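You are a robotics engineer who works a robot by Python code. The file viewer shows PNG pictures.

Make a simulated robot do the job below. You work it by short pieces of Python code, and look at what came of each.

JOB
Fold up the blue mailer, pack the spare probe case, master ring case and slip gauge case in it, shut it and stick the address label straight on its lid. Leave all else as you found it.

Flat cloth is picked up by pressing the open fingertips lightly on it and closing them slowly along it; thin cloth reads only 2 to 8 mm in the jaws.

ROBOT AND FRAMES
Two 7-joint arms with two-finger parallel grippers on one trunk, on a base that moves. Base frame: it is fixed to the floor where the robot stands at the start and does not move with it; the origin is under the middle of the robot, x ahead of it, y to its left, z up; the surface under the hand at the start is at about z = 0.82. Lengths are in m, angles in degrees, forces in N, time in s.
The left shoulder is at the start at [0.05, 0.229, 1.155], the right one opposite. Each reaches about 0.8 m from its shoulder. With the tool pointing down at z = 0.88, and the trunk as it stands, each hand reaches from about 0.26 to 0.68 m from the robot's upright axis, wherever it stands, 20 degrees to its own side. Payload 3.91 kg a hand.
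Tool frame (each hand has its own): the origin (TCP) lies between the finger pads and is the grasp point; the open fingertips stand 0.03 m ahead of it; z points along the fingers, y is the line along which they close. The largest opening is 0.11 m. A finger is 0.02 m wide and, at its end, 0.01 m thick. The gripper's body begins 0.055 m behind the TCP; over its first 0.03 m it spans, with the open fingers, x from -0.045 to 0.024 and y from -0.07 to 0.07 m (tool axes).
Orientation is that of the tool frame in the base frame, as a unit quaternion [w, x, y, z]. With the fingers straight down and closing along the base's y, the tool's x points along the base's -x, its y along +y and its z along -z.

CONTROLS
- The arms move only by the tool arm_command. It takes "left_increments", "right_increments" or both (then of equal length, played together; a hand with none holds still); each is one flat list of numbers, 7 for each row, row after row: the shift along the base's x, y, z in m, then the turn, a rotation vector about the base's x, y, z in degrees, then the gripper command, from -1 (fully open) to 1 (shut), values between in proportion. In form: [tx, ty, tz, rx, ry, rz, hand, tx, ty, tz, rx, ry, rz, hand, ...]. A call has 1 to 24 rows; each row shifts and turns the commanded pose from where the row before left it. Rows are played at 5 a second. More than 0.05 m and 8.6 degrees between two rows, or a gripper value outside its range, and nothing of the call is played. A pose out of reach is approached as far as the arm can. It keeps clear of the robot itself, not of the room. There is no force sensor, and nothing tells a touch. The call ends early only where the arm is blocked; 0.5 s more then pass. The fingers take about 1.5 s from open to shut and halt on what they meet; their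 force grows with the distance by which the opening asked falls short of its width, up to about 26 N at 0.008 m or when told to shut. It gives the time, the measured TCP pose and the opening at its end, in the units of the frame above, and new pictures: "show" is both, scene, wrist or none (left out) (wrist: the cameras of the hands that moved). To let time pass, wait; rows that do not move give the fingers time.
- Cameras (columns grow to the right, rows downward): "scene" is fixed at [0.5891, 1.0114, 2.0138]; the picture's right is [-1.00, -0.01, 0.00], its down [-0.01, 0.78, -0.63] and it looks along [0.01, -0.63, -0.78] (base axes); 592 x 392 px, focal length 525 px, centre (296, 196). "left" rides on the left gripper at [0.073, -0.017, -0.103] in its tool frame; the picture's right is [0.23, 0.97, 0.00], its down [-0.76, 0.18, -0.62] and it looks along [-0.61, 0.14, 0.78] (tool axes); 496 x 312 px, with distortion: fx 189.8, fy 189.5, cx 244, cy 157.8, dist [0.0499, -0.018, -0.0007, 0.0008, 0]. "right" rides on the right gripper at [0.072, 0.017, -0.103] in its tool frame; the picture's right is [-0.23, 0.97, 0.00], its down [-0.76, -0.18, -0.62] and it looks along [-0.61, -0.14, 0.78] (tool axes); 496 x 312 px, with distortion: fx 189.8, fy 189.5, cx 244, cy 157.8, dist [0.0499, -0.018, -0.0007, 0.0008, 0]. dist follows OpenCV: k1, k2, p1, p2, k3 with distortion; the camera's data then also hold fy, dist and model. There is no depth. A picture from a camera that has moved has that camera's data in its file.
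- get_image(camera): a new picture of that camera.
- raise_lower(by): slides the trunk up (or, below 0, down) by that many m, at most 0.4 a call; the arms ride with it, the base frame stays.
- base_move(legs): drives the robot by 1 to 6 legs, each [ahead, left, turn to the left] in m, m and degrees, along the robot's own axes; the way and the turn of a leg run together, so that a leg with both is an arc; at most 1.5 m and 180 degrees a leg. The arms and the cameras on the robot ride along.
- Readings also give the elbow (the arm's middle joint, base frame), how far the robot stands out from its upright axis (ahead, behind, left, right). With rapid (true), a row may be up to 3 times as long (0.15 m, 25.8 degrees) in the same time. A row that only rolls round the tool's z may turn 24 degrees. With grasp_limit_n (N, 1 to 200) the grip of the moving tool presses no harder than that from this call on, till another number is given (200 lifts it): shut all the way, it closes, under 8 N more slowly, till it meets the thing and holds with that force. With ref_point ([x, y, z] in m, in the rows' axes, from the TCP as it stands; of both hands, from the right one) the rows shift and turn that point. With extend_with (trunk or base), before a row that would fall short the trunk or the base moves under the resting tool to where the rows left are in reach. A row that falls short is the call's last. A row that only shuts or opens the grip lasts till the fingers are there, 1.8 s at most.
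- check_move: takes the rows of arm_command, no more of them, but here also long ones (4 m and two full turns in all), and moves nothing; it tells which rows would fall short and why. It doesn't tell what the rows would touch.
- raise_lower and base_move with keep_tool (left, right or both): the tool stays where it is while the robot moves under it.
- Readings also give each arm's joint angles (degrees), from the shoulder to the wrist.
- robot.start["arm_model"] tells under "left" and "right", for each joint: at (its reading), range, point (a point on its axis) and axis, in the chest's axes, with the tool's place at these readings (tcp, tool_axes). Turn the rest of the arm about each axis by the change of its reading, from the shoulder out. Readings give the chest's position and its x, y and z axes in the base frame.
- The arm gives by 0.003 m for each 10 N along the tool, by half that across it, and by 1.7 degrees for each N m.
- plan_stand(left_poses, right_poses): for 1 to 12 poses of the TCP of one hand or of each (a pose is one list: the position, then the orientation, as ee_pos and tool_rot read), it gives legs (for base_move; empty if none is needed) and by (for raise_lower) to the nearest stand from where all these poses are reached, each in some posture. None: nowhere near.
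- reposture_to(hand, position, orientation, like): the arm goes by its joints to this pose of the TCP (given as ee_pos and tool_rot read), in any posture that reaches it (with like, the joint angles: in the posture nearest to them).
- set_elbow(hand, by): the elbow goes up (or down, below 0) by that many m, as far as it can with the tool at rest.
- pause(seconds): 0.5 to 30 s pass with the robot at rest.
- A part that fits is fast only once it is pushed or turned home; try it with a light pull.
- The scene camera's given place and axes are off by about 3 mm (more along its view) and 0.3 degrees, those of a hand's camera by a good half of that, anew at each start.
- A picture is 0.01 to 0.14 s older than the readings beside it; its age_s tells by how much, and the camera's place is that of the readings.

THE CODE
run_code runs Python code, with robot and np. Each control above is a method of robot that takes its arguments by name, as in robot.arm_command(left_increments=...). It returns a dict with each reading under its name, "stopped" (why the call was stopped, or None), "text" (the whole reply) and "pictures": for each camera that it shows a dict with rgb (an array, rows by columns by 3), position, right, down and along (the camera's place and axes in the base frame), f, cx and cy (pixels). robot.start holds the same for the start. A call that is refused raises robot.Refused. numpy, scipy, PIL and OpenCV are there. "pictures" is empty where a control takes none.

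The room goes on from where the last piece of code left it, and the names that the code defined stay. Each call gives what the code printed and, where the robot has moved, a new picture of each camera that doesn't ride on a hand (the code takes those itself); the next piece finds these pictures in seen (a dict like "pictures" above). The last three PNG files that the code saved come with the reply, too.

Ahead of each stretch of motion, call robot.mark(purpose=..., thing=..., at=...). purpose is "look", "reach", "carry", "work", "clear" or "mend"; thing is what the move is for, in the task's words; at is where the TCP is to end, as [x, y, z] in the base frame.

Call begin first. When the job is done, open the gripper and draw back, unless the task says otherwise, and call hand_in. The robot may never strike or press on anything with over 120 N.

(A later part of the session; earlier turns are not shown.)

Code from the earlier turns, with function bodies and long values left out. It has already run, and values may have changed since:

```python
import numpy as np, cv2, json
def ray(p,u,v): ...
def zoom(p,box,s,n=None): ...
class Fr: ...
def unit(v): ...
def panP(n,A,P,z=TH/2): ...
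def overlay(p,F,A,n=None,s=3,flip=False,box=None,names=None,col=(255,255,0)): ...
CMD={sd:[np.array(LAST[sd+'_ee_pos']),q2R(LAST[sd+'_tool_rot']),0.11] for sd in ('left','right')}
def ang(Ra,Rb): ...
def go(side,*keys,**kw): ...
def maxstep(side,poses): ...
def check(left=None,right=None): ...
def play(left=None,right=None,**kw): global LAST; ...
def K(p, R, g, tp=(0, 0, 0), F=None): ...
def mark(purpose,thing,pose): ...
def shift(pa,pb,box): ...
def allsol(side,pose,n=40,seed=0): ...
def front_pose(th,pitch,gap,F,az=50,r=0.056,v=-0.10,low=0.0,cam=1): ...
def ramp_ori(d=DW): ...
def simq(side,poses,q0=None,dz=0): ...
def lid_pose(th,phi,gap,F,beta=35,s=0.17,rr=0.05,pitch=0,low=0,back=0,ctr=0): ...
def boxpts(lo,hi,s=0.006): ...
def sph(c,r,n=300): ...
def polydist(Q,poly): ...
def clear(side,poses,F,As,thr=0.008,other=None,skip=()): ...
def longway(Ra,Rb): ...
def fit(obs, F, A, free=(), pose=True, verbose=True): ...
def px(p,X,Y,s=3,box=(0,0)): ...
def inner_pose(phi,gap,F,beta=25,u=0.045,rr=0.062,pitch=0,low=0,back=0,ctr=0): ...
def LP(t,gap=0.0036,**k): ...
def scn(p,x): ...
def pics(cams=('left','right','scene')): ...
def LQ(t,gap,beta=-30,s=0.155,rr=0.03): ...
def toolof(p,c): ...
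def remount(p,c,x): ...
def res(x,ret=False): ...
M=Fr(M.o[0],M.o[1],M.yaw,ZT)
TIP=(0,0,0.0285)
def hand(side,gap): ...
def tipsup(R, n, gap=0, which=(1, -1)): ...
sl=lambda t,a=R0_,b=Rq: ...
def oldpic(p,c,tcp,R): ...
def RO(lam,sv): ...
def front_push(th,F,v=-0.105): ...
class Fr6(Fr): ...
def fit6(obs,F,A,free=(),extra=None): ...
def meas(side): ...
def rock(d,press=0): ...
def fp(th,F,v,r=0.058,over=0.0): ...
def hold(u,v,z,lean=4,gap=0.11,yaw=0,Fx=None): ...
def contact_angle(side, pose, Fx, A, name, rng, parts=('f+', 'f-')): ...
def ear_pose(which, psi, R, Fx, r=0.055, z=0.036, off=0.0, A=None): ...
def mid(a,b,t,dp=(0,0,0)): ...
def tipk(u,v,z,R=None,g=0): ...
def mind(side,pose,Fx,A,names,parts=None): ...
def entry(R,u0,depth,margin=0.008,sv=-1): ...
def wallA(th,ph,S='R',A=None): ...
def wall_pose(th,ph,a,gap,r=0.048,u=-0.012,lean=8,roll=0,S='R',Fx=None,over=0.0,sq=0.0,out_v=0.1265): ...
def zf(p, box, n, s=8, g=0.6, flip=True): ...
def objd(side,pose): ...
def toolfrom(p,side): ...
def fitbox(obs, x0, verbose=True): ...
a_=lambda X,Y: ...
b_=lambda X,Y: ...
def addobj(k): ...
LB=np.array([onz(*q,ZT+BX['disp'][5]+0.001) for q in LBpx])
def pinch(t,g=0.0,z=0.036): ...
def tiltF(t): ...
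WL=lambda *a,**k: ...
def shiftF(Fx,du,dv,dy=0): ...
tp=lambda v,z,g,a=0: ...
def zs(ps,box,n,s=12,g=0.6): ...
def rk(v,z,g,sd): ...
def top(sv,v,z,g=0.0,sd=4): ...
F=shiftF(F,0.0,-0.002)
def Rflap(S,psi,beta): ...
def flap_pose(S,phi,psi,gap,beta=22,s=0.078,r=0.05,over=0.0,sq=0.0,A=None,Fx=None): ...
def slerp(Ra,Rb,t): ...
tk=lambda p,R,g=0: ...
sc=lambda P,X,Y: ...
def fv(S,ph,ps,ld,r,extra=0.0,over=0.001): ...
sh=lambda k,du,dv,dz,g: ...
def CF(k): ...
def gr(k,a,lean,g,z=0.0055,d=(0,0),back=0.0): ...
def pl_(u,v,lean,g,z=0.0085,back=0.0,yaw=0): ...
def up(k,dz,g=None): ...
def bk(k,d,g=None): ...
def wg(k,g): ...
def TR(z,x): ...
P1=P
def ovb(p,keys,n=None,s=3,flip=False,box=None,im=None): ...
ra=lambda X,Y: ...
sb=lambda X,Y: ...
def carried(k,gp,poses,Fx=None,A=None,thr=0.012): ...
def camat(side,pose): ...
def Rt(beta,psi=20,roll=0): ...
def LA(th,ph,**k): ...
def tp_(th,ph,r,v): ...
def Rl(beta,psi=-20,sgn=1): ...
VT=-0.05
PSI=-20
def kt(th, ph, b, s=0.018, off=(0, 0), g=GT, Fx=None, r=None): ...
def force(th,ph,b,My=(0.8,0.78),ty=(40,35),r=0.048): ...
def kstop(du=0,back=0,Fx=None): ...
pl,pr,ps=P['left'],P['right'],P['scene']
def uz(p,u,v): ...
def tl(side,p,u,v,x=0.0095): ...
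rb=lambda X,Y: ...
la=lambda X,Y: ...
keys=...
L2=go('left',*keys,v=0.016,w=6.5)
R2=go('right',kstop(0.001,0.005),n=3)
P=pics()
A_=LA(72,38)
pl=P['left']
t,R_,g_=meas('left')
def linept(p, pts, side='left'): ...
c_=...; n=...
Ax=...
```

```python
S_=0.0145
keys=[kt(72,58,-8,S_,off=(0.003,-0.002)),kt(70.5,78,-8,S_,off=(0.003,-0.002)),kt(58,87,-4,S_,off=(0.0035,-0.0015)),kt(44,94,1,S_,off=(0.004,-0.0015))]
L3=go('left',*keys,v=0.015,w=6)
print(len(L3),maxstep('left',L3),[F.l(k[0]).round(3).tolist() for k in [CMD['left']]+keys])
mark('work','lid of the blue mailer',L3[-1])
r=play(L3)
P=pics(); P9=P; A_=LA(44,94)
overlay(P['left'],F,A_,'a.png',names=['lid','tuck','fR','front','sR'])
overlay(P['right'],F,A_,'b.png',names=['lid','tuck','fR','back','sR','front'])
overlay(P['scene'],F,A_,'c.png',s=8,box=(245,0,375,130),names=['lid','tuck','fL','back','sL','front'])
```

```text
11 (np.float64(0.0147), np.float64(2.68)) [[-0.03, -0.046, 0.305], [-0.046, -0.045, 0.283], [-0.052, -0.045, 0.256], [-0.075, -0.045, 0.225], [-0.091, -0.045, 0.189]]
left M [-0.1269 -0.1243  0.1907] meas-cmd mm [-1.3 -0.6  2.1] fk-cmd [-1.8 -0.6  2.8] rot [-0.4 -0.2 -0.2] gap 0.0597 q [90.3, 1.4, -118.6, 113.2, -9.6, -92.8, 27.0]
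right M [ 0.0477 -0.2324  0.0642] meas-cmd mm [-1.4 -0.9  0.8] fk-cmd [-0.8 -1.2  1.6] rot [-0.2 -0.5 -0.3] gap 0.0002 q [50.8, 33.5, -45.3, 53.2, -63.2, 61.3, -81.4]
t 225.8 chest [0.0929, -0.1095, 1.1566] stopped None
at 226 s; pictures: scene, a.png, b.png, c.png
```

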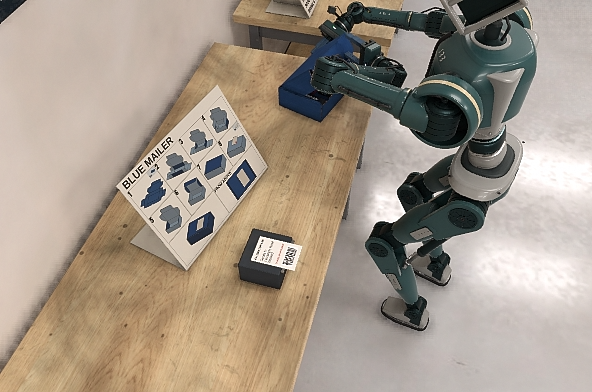

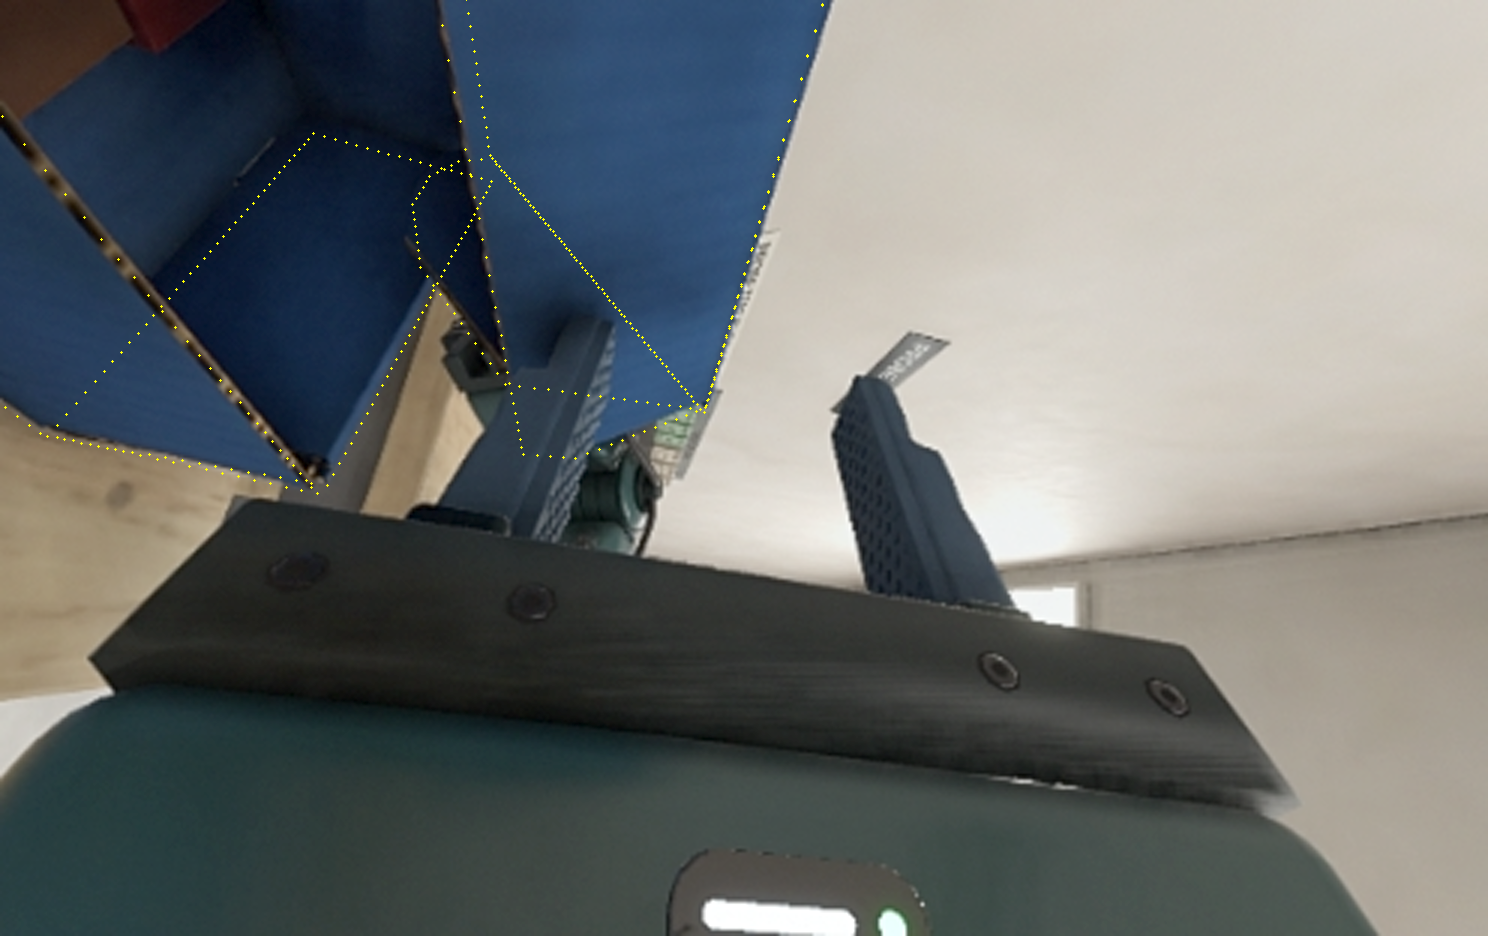

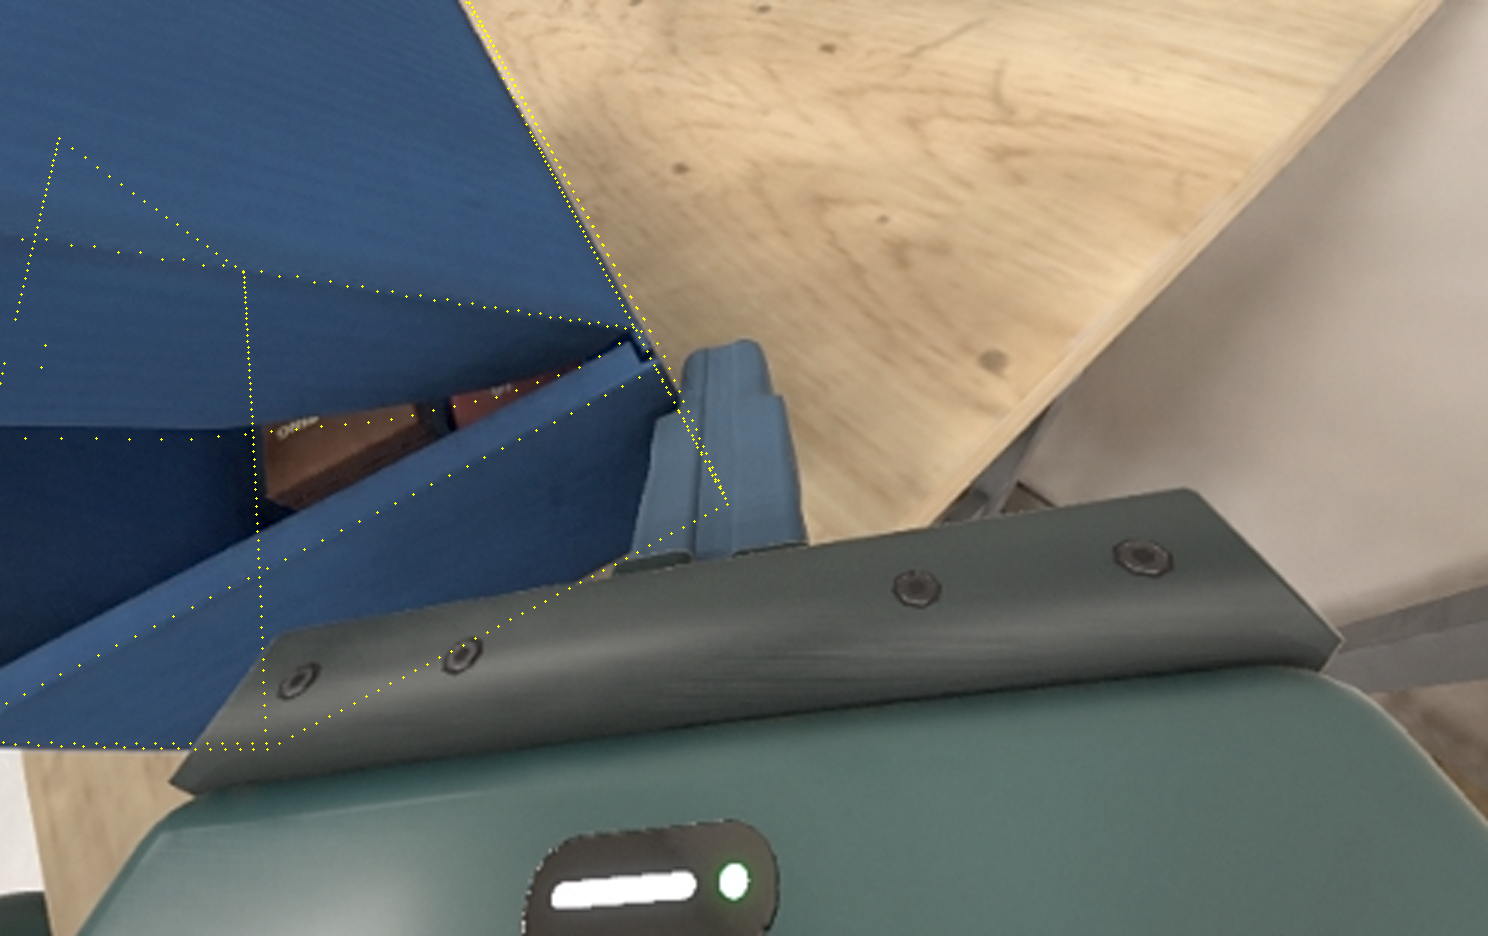

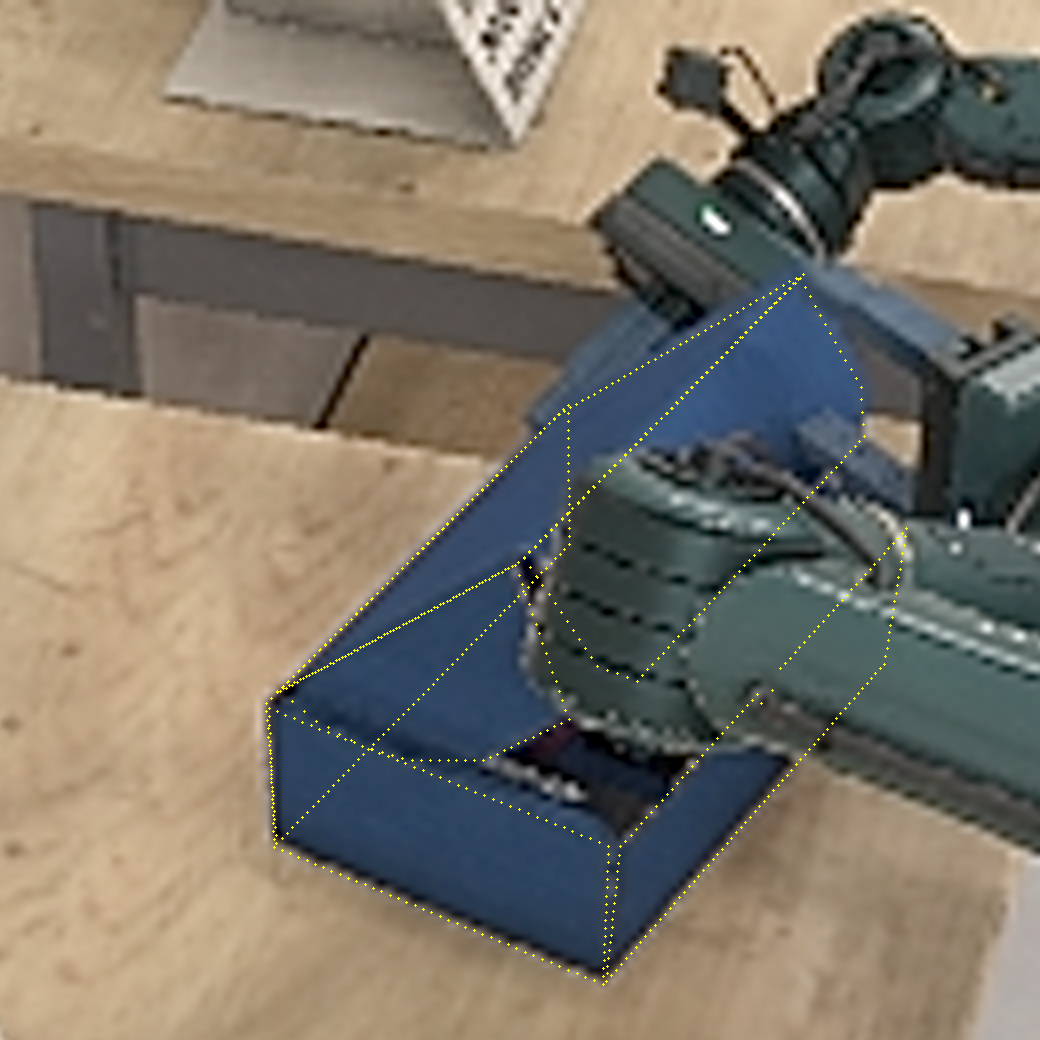

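```python
keys=[kt(35,99,5,S_,off=(0.0035,-0.0015)),kt(27,102.5,8,S_,off=(0.003,-0.001)),kt(20.3,101.5,10,S_,off=(0.003,-0.001))]
for p_ in ((27,102.5),(24,102),(20.3,101.5)): print(p_,tp_(*p_,0.068,VT).round(4),tp_(*p_,0.051,VT).round(4))
L4=go('left',*keys,v=0.013,w=6)
clear('left',L4,F,LA(20.3,101.5),thr=0.006,skip=('tuck','lid','fR'))
r=play(L4)
P=pics(); P10=P; A_=LA(20.3,101.5)
overlay(P['left'],F,A_,'a.png',names=['lid','tuck','front','sR'])
zoom(P['left'],(110,0,290,200),5,'b.png')
overlay(P['scene'],F,A_,'c.png',s=8,box=(245,0,375,130),names=['lid','tuck','back','sL','front'])
```

```text
(27, 102.5) [-0.0773 -0.05    0.0841] [-0.0731 -0.05    0.1005]
(24, 102) [-0.0781 -0.05    0.0757] [-0.0745 -0.05    0.0924]
(20.3, 101.5) [-0.0783 -0.05    0.0653] [-0.0757 -0.05    0.0821]
   left ('f-', 'front') rows 6 - 6 min (6, 5)
left M [-0.1316 -0.1239  0.1241] meas-cmd mm [-1.2 -0.5 -1. ] fk-cmd [-2.7  0.1  7.6] rot [ 0.  -0.  -0.2] gap 0.0601 q [85.7, 0.9, -120.9, 110.7, -6.5, -89.0, 30.6]
right M [ 0.047  -0.233   0.0622] meas-cmd mm [-2.1 -1.5 -1.2] fk-cmd [-0.7 -1.5  7.3] rot [-0.3 -0.4 -0.3] gap 0.0002 q [51.1, 34.0, -45.4, 54.2, -63.4, 61.2, -80.4]
t 227.5 chest [0.0924, -0.1093, 1.1508] stopped None
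at 228 s; pictures: scene, a.png, b.png, c.png
```

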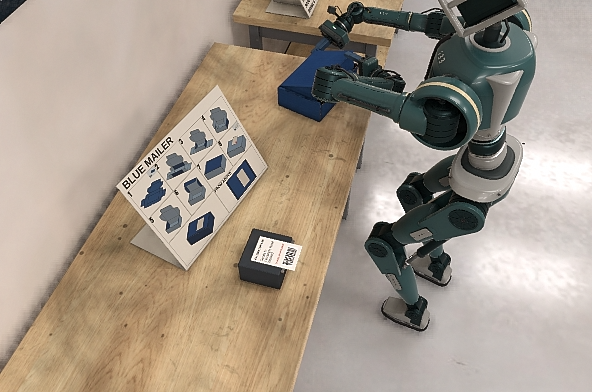

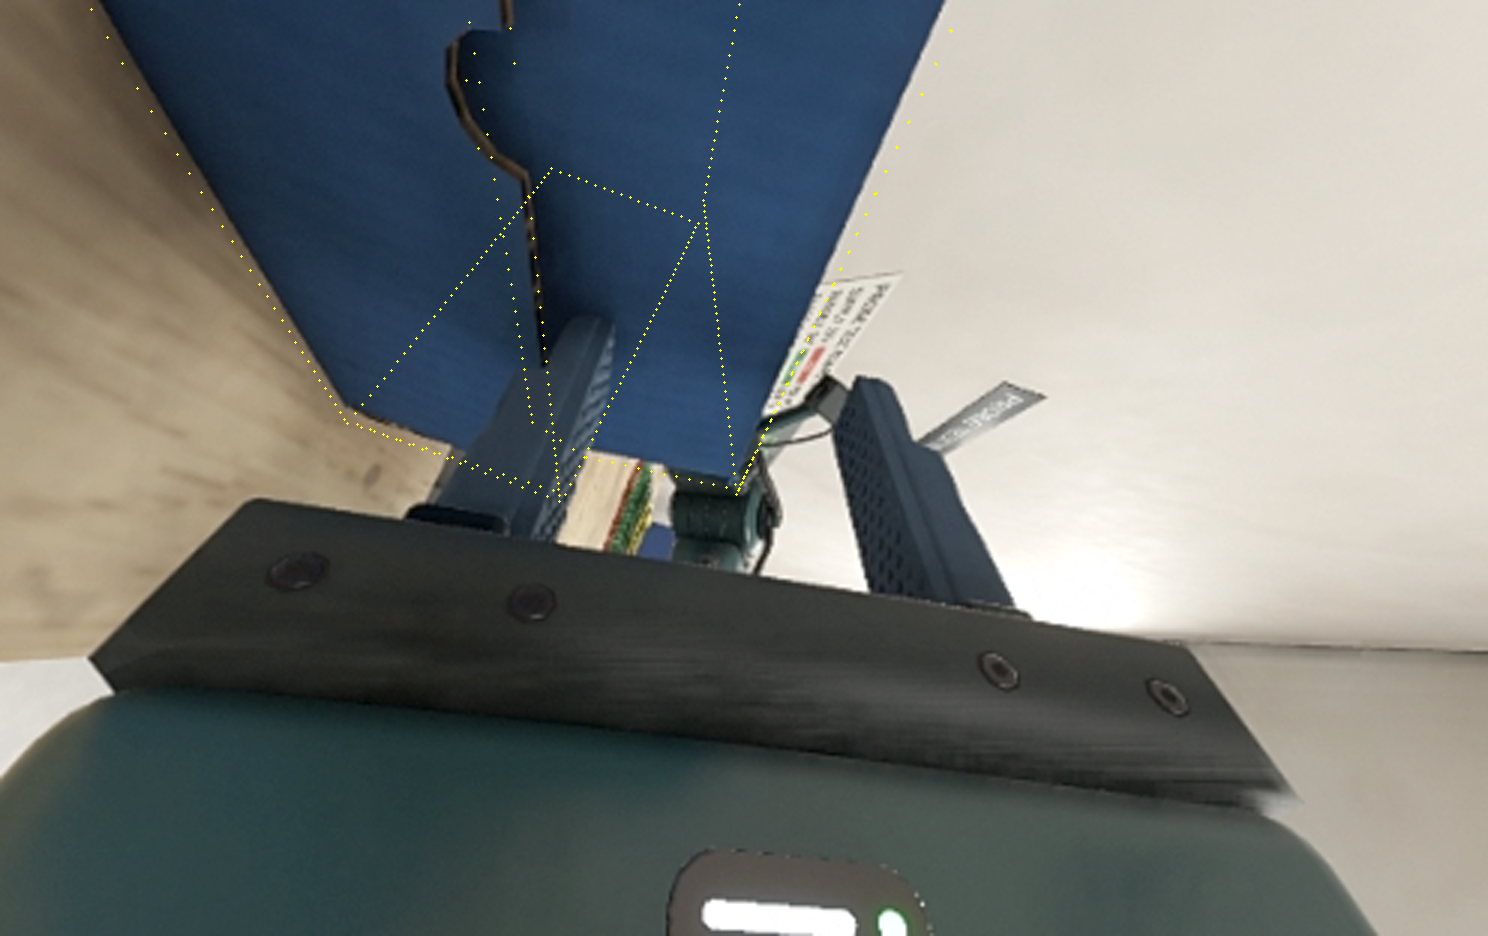

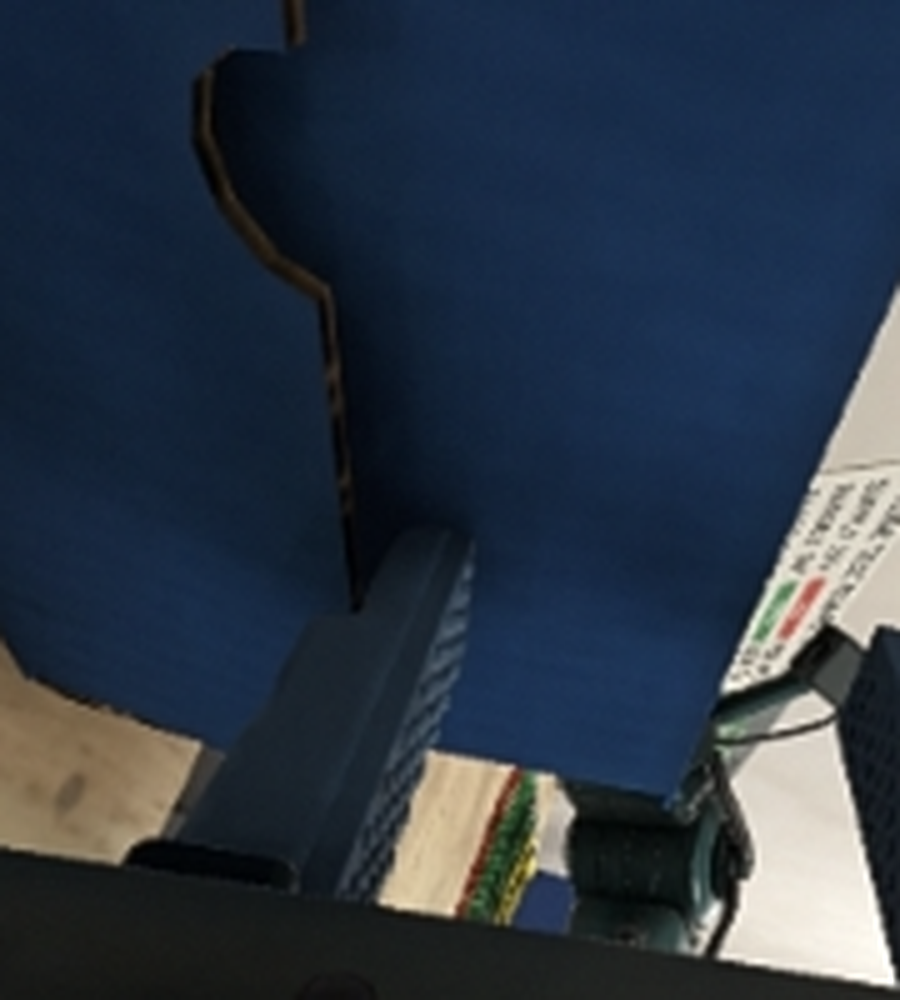

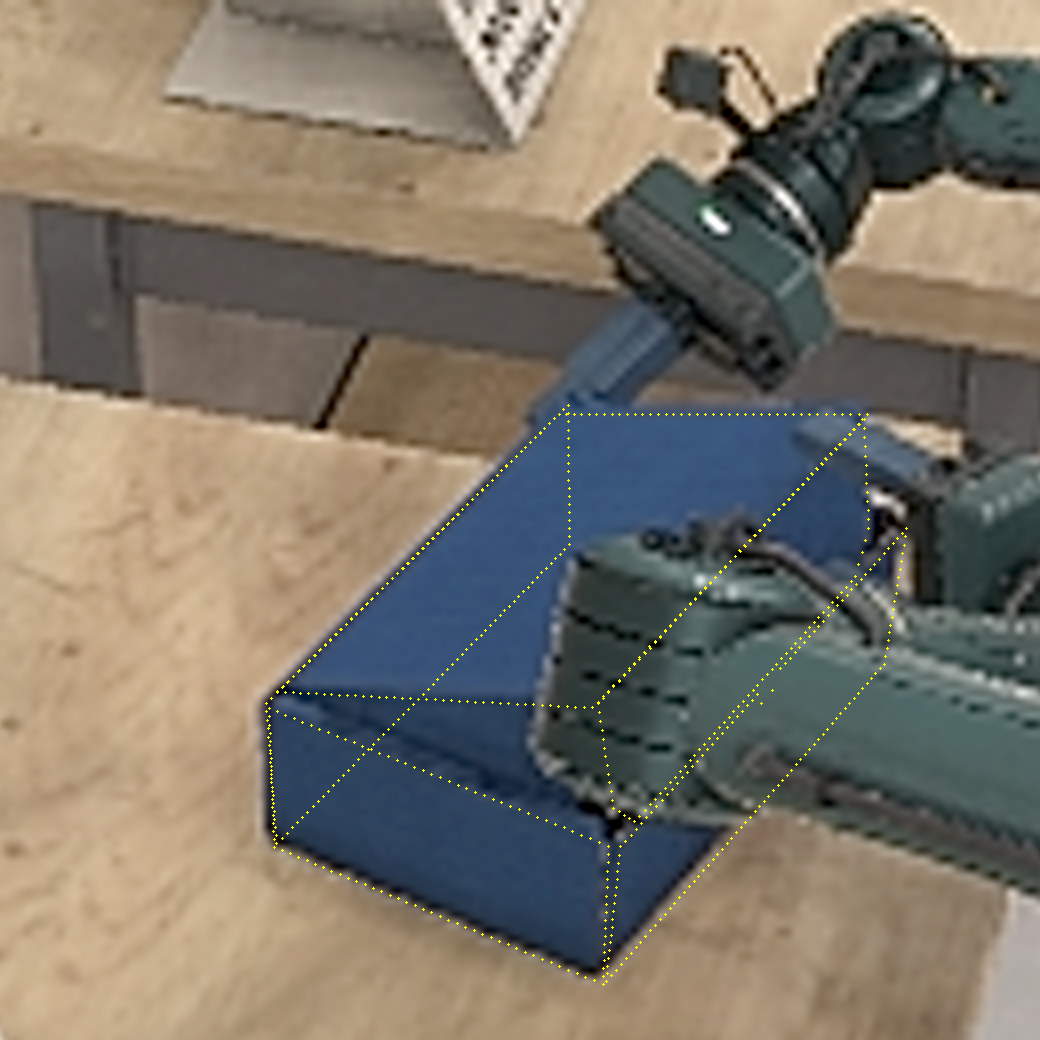

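```python
c=CMD['left']; Xl=F.l(c[0]+c[1]@np.array([0.0095,-0.03,0.0285])); print('lower inner tip',Xl.round(4))
def klo(X,b,g): return K(X,Rl(b,PSI,1),g,(0.0095,-g/2,0.0285),F)
def kup(u,z,b,g): return K([u,Xl[1],z],Rl(b,PSI,1),g,(0.0095,g/2,0.0285),F)
def lidpt(th,r=0.1405):
    X=panP('lid',LA(th,95),[(0.157+r,0)],0)[0]; return X[0]+0.002,X[2]
print([np.round(lidpt(t_),4) for t_ in (20.3,15,10,5,0,-2)])
keys=[klo(Xl+[-0.001,0,0],25,0.054),klo(Xl+[-0.0025,0,0],38,0.053),kup(-0.045,0.1255,47,0.064),kup(*lidpt(13),48,0.066),kup(*lidpt(5),48,0.066),kup(lidpt(0)[0],0.0725,48,0.066)]
L5=go('left',*keys,v=0.012,w=6.5)
for k in L5: print(F.l(k[0]+k[1]@np.array([0.0095,k[2]/2,0.0285])).round(4),F.l(k[0]+k[1]@np.array([0.0095,-k[2]/2,0.0285])).round(4),round(k[2],3),mind('left',k,F,LA(0,90),['front','table']).round(4))
print(simq('left',L5)[-1]); rr=check(L5)
```

```text
lower inner tip [-0.071  -0.046   0.0904]
[array([-0.0446,  0.1266]), array([-0.0487,  0.1143]), array([-0.0515,  0.1023]), array([-0.0532,  0.0902]), array([-0.0539,  0.078 ]), array([-0.0538,  0.0731])]
[-0.0583 -0.046   0.1477] [-0.0713 -0.046   0.0902] 0.059 [0.0057 0.0716]
[-0.0543 -0.046   0.1444] [-0.0716 -0.046   0.0901] 0.057 [0.0064 0.0776]
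[-0.0502 -0.046   0.1403] [-0.072  -0.046   0.0903] 0.055 [0.0073 0.0816]
[-0.0456 -0.046   0.137 ] [-0.072  -0.046   0.0903] 0.054 [0.008  0.0821]
[-0.0415 -0.046   0.1339] [-0.0723 -0.046   0.0905] 0.053 [0.0084 0.0828]
[-0.0414 -0.046   0.1307] [-0.0789 -0.046   0.0878] 0.057 [0.0029 0.0807]
[-0.0451 -0.046   0.1254] [-0.0919 -0.046   0.0817] 0.064 [0.0065 0.0752]
[-0.0486 -0.046   0.1157] [-0.0969 -0.046   0.0717] 0.065 [0.0097 0.0653]
[-0.0511 -0.046   0.1045] [-0.1001 -0.046   0.0603] 0.066 [0.0135 0.054 ]
[-0.0529 -0.046   0.0937] [-0.102  -0.046   0.0495] 0.066 [0.0159 0.0432]
[-0.0536 -0.046   0.0829] [-0.1027 -0.046   0.0387] 0.066 [0.0172 0.0323]
[-0.0539 -0.046   0.0758] [-0.1029 -0.046   0.0316] 0.066 [0.0178 0.0253]
[-0.0539 -0.046   0.0725] [-0.1029 -0.046   0.0283] 0.066 [0.018 0.022]
(array([  85.,    7., -109.,  106.,   31.,  -66.,   21.]), 0.0, array([-0.2 ,  0.23,  0.3 ]))
13 rows {'left': (np.float64(0.0115), np.float64(5.9))}
every row is in reach
at 228 s; pictures: scene
```

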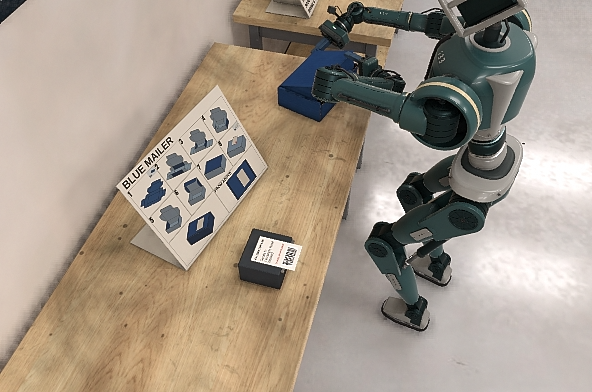

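```python
keys=[klo(Xl+[-0.001,0,0.0],25,0.054),klo(Xl+[-0.0025,0,0.001],38,0.054),kup(-0.045,0.1265,47,0.064),kup(*lidpt(13),48,0.066),kup(*lidpt(5),48,0.066),kup(lidpt(0)[0],0.0725,48,0.066)]
L5=go('left',*keys,v=0.012,w=6.5)
L5=[wg(k,0.055 if i<5 else (0.06 if i==5 else 0.066)) for i,k in enumerate(L5)]
print([mind('left',k,F,LA(0,90),['front'])[0].round(4) for k in L5])
mark('work','lid of the blue mailer',L5[-1])
r=play(L5)
P=pics(); P11=P; A_=LA(0,90)
overlay(P['left'],F,A_,'a.png',names=['lid','front','sR'])
overlay(P['right'],F,A_,'b.png',names=['lid','back','sR','front'])
overlay(P['scene'],F,A_,'c.png',s=8,box=(245,0,375,130),names=['lid','back','sL','front'])
```

```text
[np.float64(0.0075), np.float64(0.0072), np.float64(0.007), np.float64(0.0078), np.float64(0.0087), np.float64(0.0029), np.float64(0.0073), np.float64(0.01), np.float64(0.0134), np.float64(0.0159), np.float64(0.0172), np.float64(0.0178), np.float64(0.018)]
left M [-0.1331 -0.1227  0.0744] meas-cmd mm [0.4 0.4 1.7] fk-cmd [-0.7  0.3  6. ] rot [ 0.1 -0.6  0.2] gap 0.0664 q [84.3, 7.6, -108.7, 106.8, 29.7, -66.1, 21.1]
right M [ 0.0469 -0.2328  0.0624] meas-cmd mm [-2.3 -1.2 -1. ] fk-cmd [-0.9 -0.9  4.3] rot [-0.2 -0.4 -0.3] gap 0.0002 q [50.9, 33.7, -45.3, 53.7, -63.3, 61.3, -80.9]
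t 230.5 chest [0.0919, -0.1098, 1.1523] stopped None
at 231 s; pictures: scene, a.png, b.png, c.png
```

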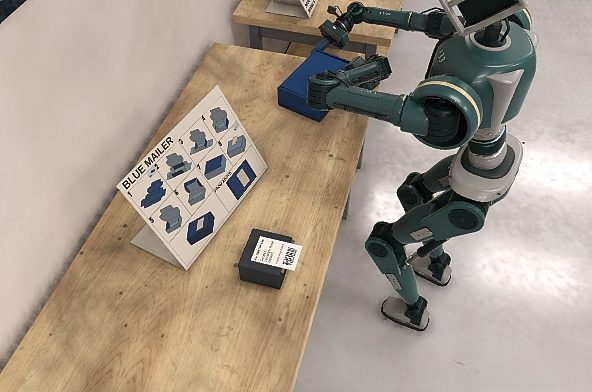

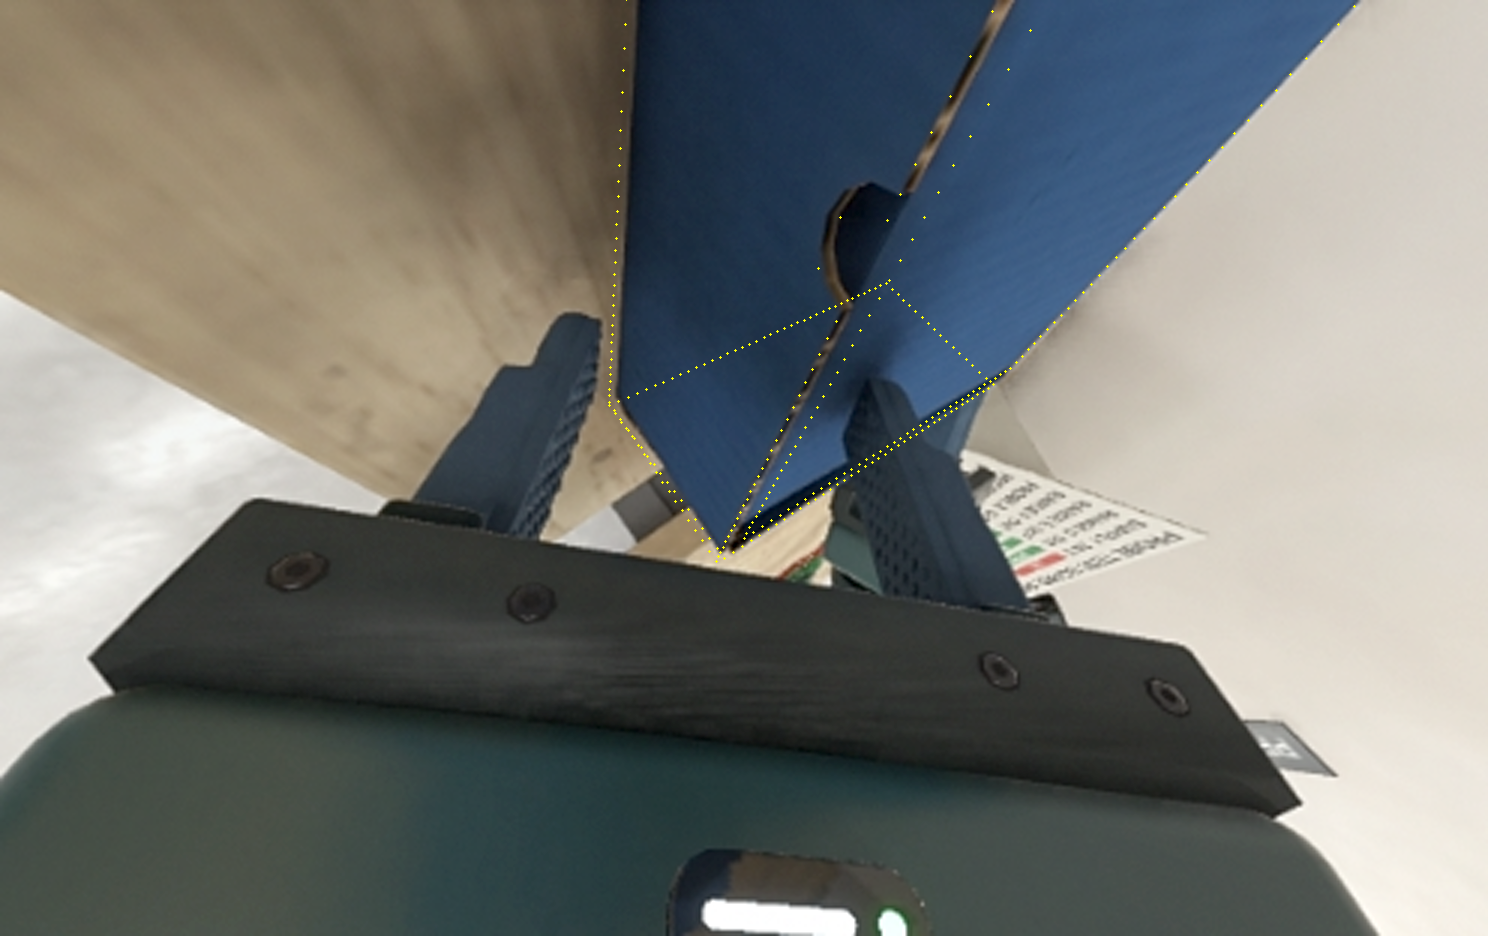

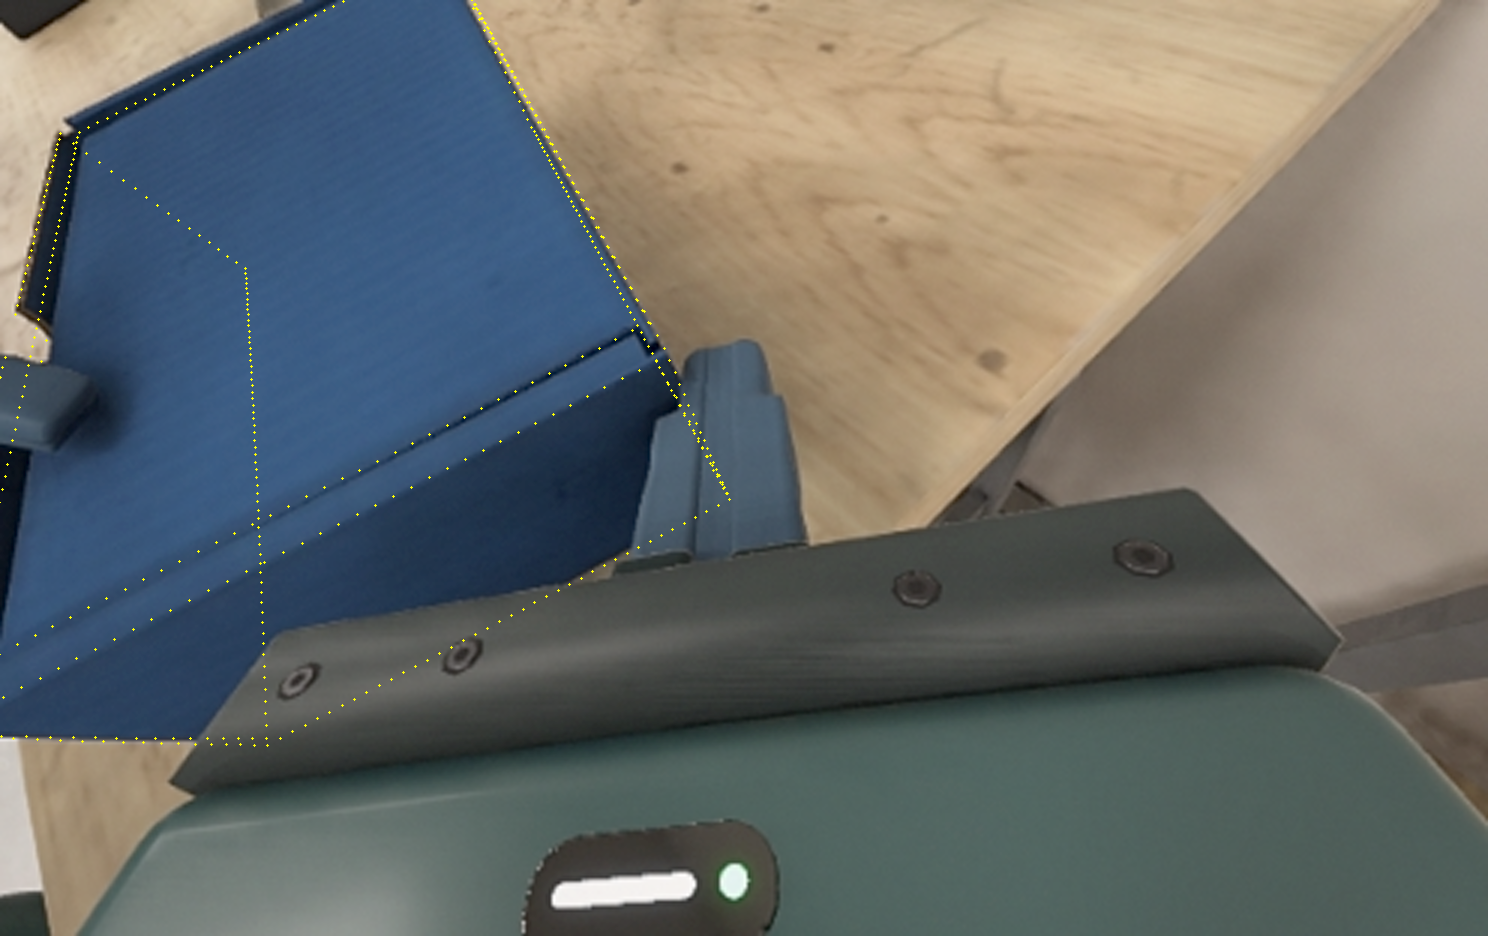

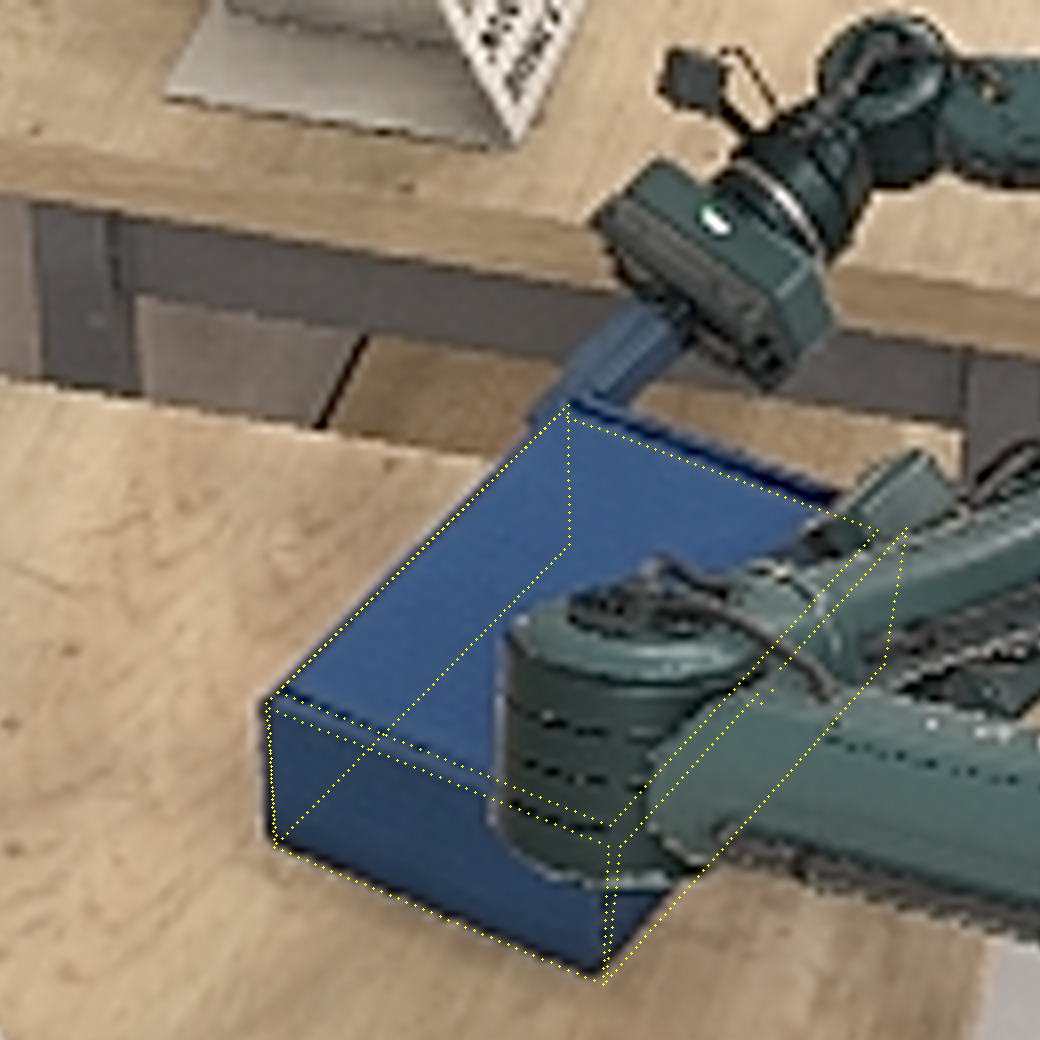

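```python
def avg(cam,n=6):
    ps_=[pics((cam,))[cam] for _ in range(n)]; p_=dict(ps_[0]); p_['rgb']=np.mean([q_['rgb'] for q_ in ps_],0).round().astype(np.uint8); return p_
SA=avg('scene')
zoom(SA,(115,80,275,275),6,'a.png')
zoom(SA,(228,218,312,296),12,'b.png')
zoom(P1['left'],(0,0,130,260),4,'c.png')
```

```text
at 231 s; pictures: a.png, b.png, c.png
```

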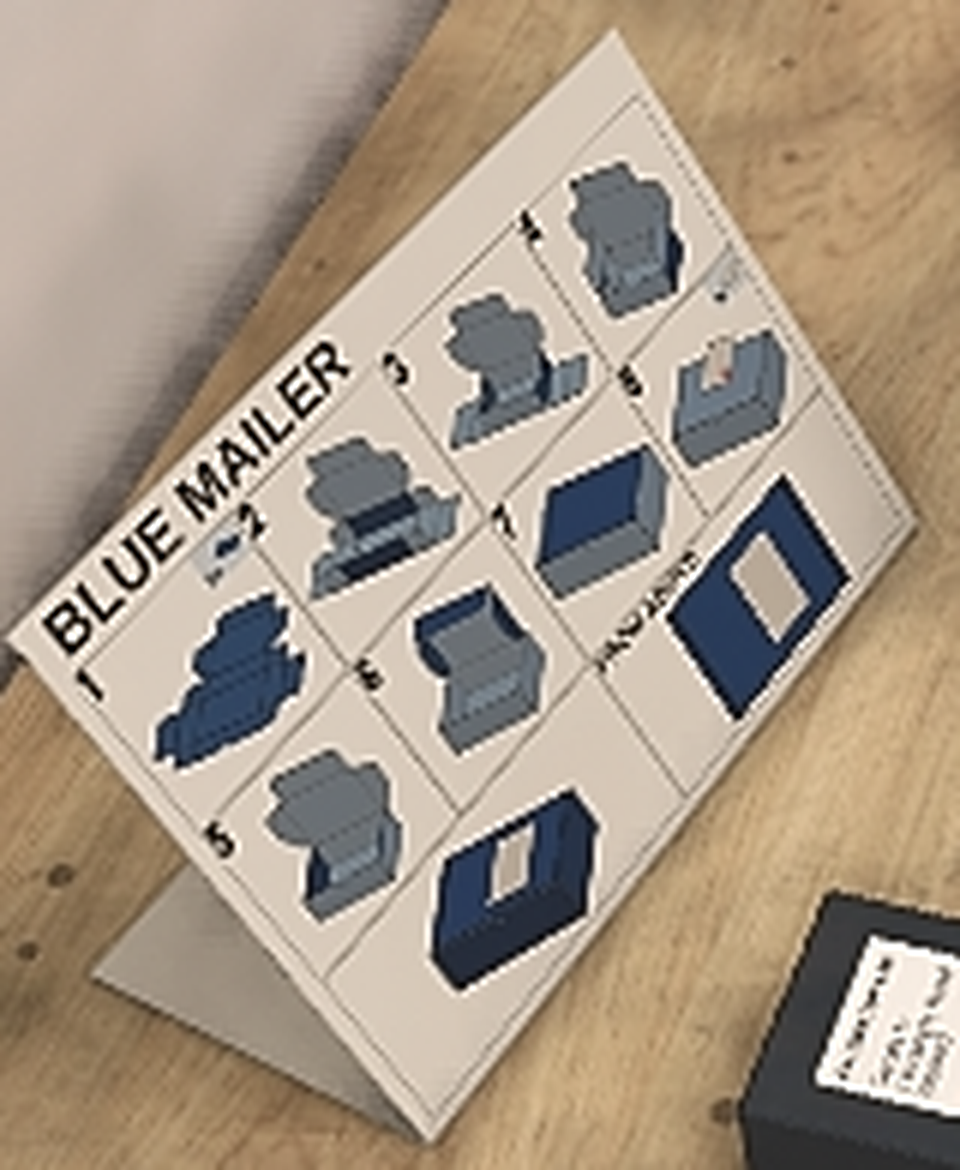

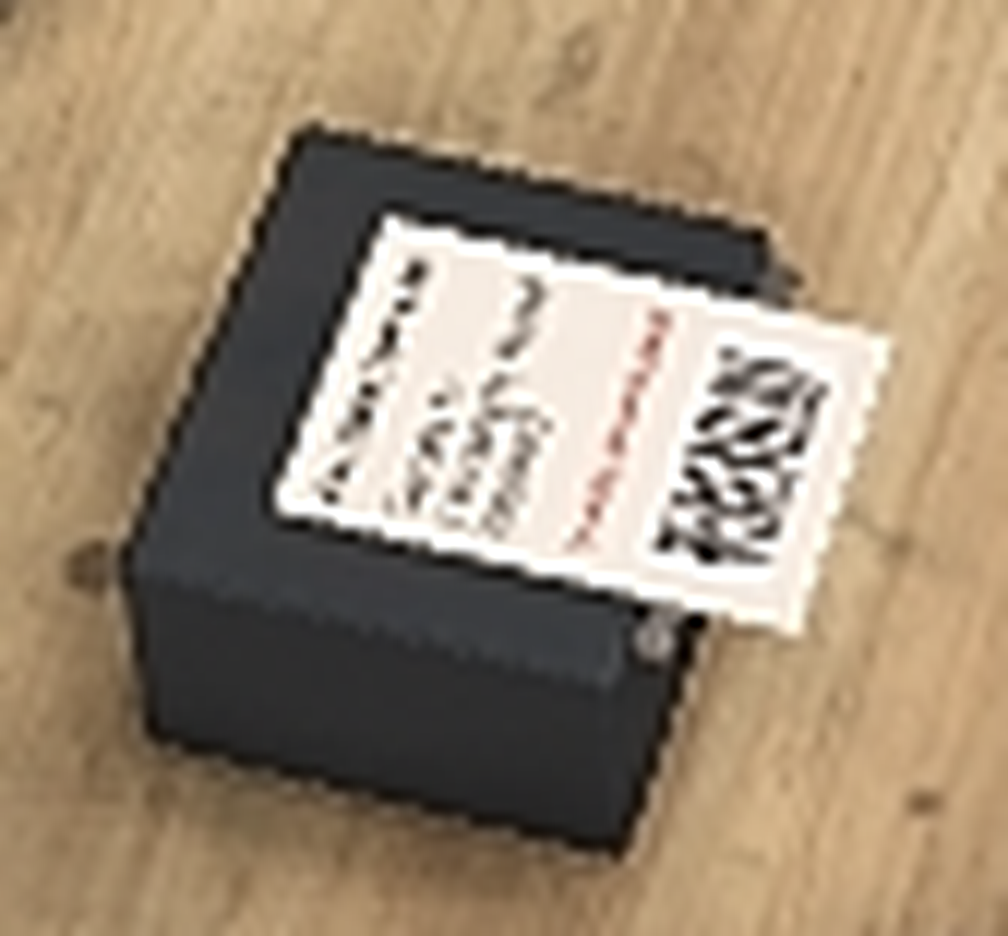

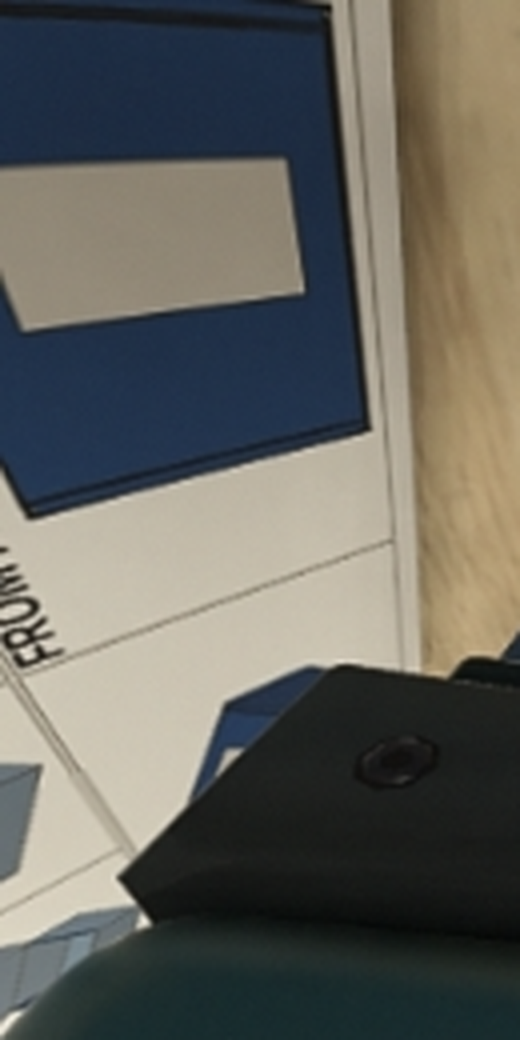

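```python
Hh=cv2.getPerspectiveTransform(np.float32([(667,607),(784,477),(852,577),(737,720)]),np.float32([(0.0835,0.1265),(0.0835,-0.1265),(-0.0835,-0.1265),(-0.0835,0.1265)]))
print(cv2.perspectiveTransform(np.float32([[(731,570),(767,531),(809,601),(777,643)]]),Hh)[0].round(4))
LBa=np.array(LB); print(M.l(LBa).round(4))
ex=unit((LBa[0]+LBa[3])-(LBa[1]+LBa[2])); yawL=np.degrees(np.arctan2(ex[1],ex[0])); e0=(LBa[1]+LBa[2])/2
FL=Fr(e0[0],e0[1],yawL,e0[2]); print(yawL,M.yaw,F.yaw)
def kl(du,dz=0,g=0.03,b=2,psi=0,Fx=None,dv=0): return K([du,dv,dz],Rl(b,psi,1),g,TIP,Fx or FL)
c=CMD['left']
for psi in (0,):
    pre=kl(-0.04,0.004,0.04,5,psi)
    k1=(c[0]+F.R@np.array([-0.008,0.003,0.03]),c[1],0.066)
    k2=(M.w([-0.14,0.05,0.135]),slerp(c[1],pre[1],0.4),0.055)
    k3=(M.w([-0.2,0.28,0.115]),slerp(c[1],pre[1],0.75),0.045)
    k4=(M.w([-0.345,0.47,0.092]),slerp(c[1],pre[1],0.95),0.04)
    L6=go('left',k1,k2,k3,k4,pre,v=0.044,w=7)
    print(len(L6),maxstep('left',L6))
    s_=simq('left',L6+[kl(0.018,0,0.02,2,psi)])
    for k,x in list(zip(L6+[kl(0.018,0,0.02,2,psi)],s_))[::2]+[(kl(0.018),s_[-1])]: print(x,M.l(k[0]-0.19*k[1][:,2]).round(2))
    clear('left',L6,F,LA(0,90),thr=0.02)
    rr=check(L6)
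```

```text
[[ 0.0518  0.0208]
 [ 0.05   -0.0567]
 [-0.0581 -0.0511]
 [-0.0606  0.0222]]
[[-0.198   0.5761  0.0728]
 [-0.31    0.5517  0.0728]
 [-0.3275  0.6272  0.0728]
 [-0.2154  0.652   0.0728]]
-15.92377698928366 -28.3 -31.81302710191631
21 (np.float64(0.0497), np.float64(5.29))
(array([  87.,    8., -107.,  109.,   33.,  -68.,   20.]), 0.0, array([-0.2 ,  0.23,  0.31])) [-0.25 -0.05  0.23]
(array([  90.,   13., -108.,  119.,   29.,  -78.,   25.]), 0.0, array([-0.2 ,  0.26,  0.33])) [-0.28 -0.02  0.24]
(array([  93.,   26., -114.,  132.,   19.,  -86.,   28.]), 0.0, array([-0.21,  0.33,  0.34])) [-0.29  0.06  0.24]
(array([  94.,   39., -124.,  141.,    6.,  -90.,   30.]), 0.0, array([-0.25,  0.39,  0.34])) [-0.32  0.12  0.22]
(array([  80.,   56., -124.,  141.,  -17.,  -88.,   24.]), 0.0248, array([-0.31,  0.46,  0.29])) [-0.34  0.19  0.2 ]
(array([  55.,   79., -110.,  141.,  -42.,  -76.,   25.]), 0.0272, array([-0.43,  0.52,  0.28])) [-0.37  0.26  0.17]
(array([  41.,   95., -107.,  141.,  -60.,  -72.,   39.]), 0.0185, array([-0.5 ,  0.53,  0.33])) [-0.42  0.32  0.15]
(array([  34.,  106., -113.,  140.,  -73.,  -75.,   52.]), 0.0, array([-0.54,  0.53,  0.38])) [-0.48  0.37  0.14]
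(array([  31.,  110., -121.,  129.,  -83.,  -83.,   67.]), 0.0, array([-0.55,  0.52,  0.4 ])) [-0.53  0.43  0.12]
(array([  30.,  109., -125.,  115.,  -86.,  -88.,   82.]), 0.0, array([-0.55,  0.52,  0.4 ])) [-0.56  0.5   0.1 ]
(array([  30.,  108., -127.,  107.,  -86.,  -90.,   89.]), 0.0, array([-0.54,  0.53,  0.4 ])) [-0.57  0.53  0.1 ]
(array([  34.,  105., -120.,  104.,  -82.,  -84.,   89.]), 0.0001, array([-0.54,  0.53,  0.38])) [-0.51  0.55  0.08]
   left ('f+', 'lid') rows 0 - 0 min (0, 15)
21 rows {'left': (np.float64(0.0497), np.float64(5.29))}
left hand would fall short: row 8, 9, 10, 11, 12, 13, 14, 15, 16, 17, 18, 19, 20, 21 (row 8: joint 4 at its end (1 is at the shoulder); short by 0.008 m and 1.0 degrees; another posture of the arm reaches the last pose; with extend_with the robot looks for a place from which the rows are in reach)
at 231 s; pictures: scene
```

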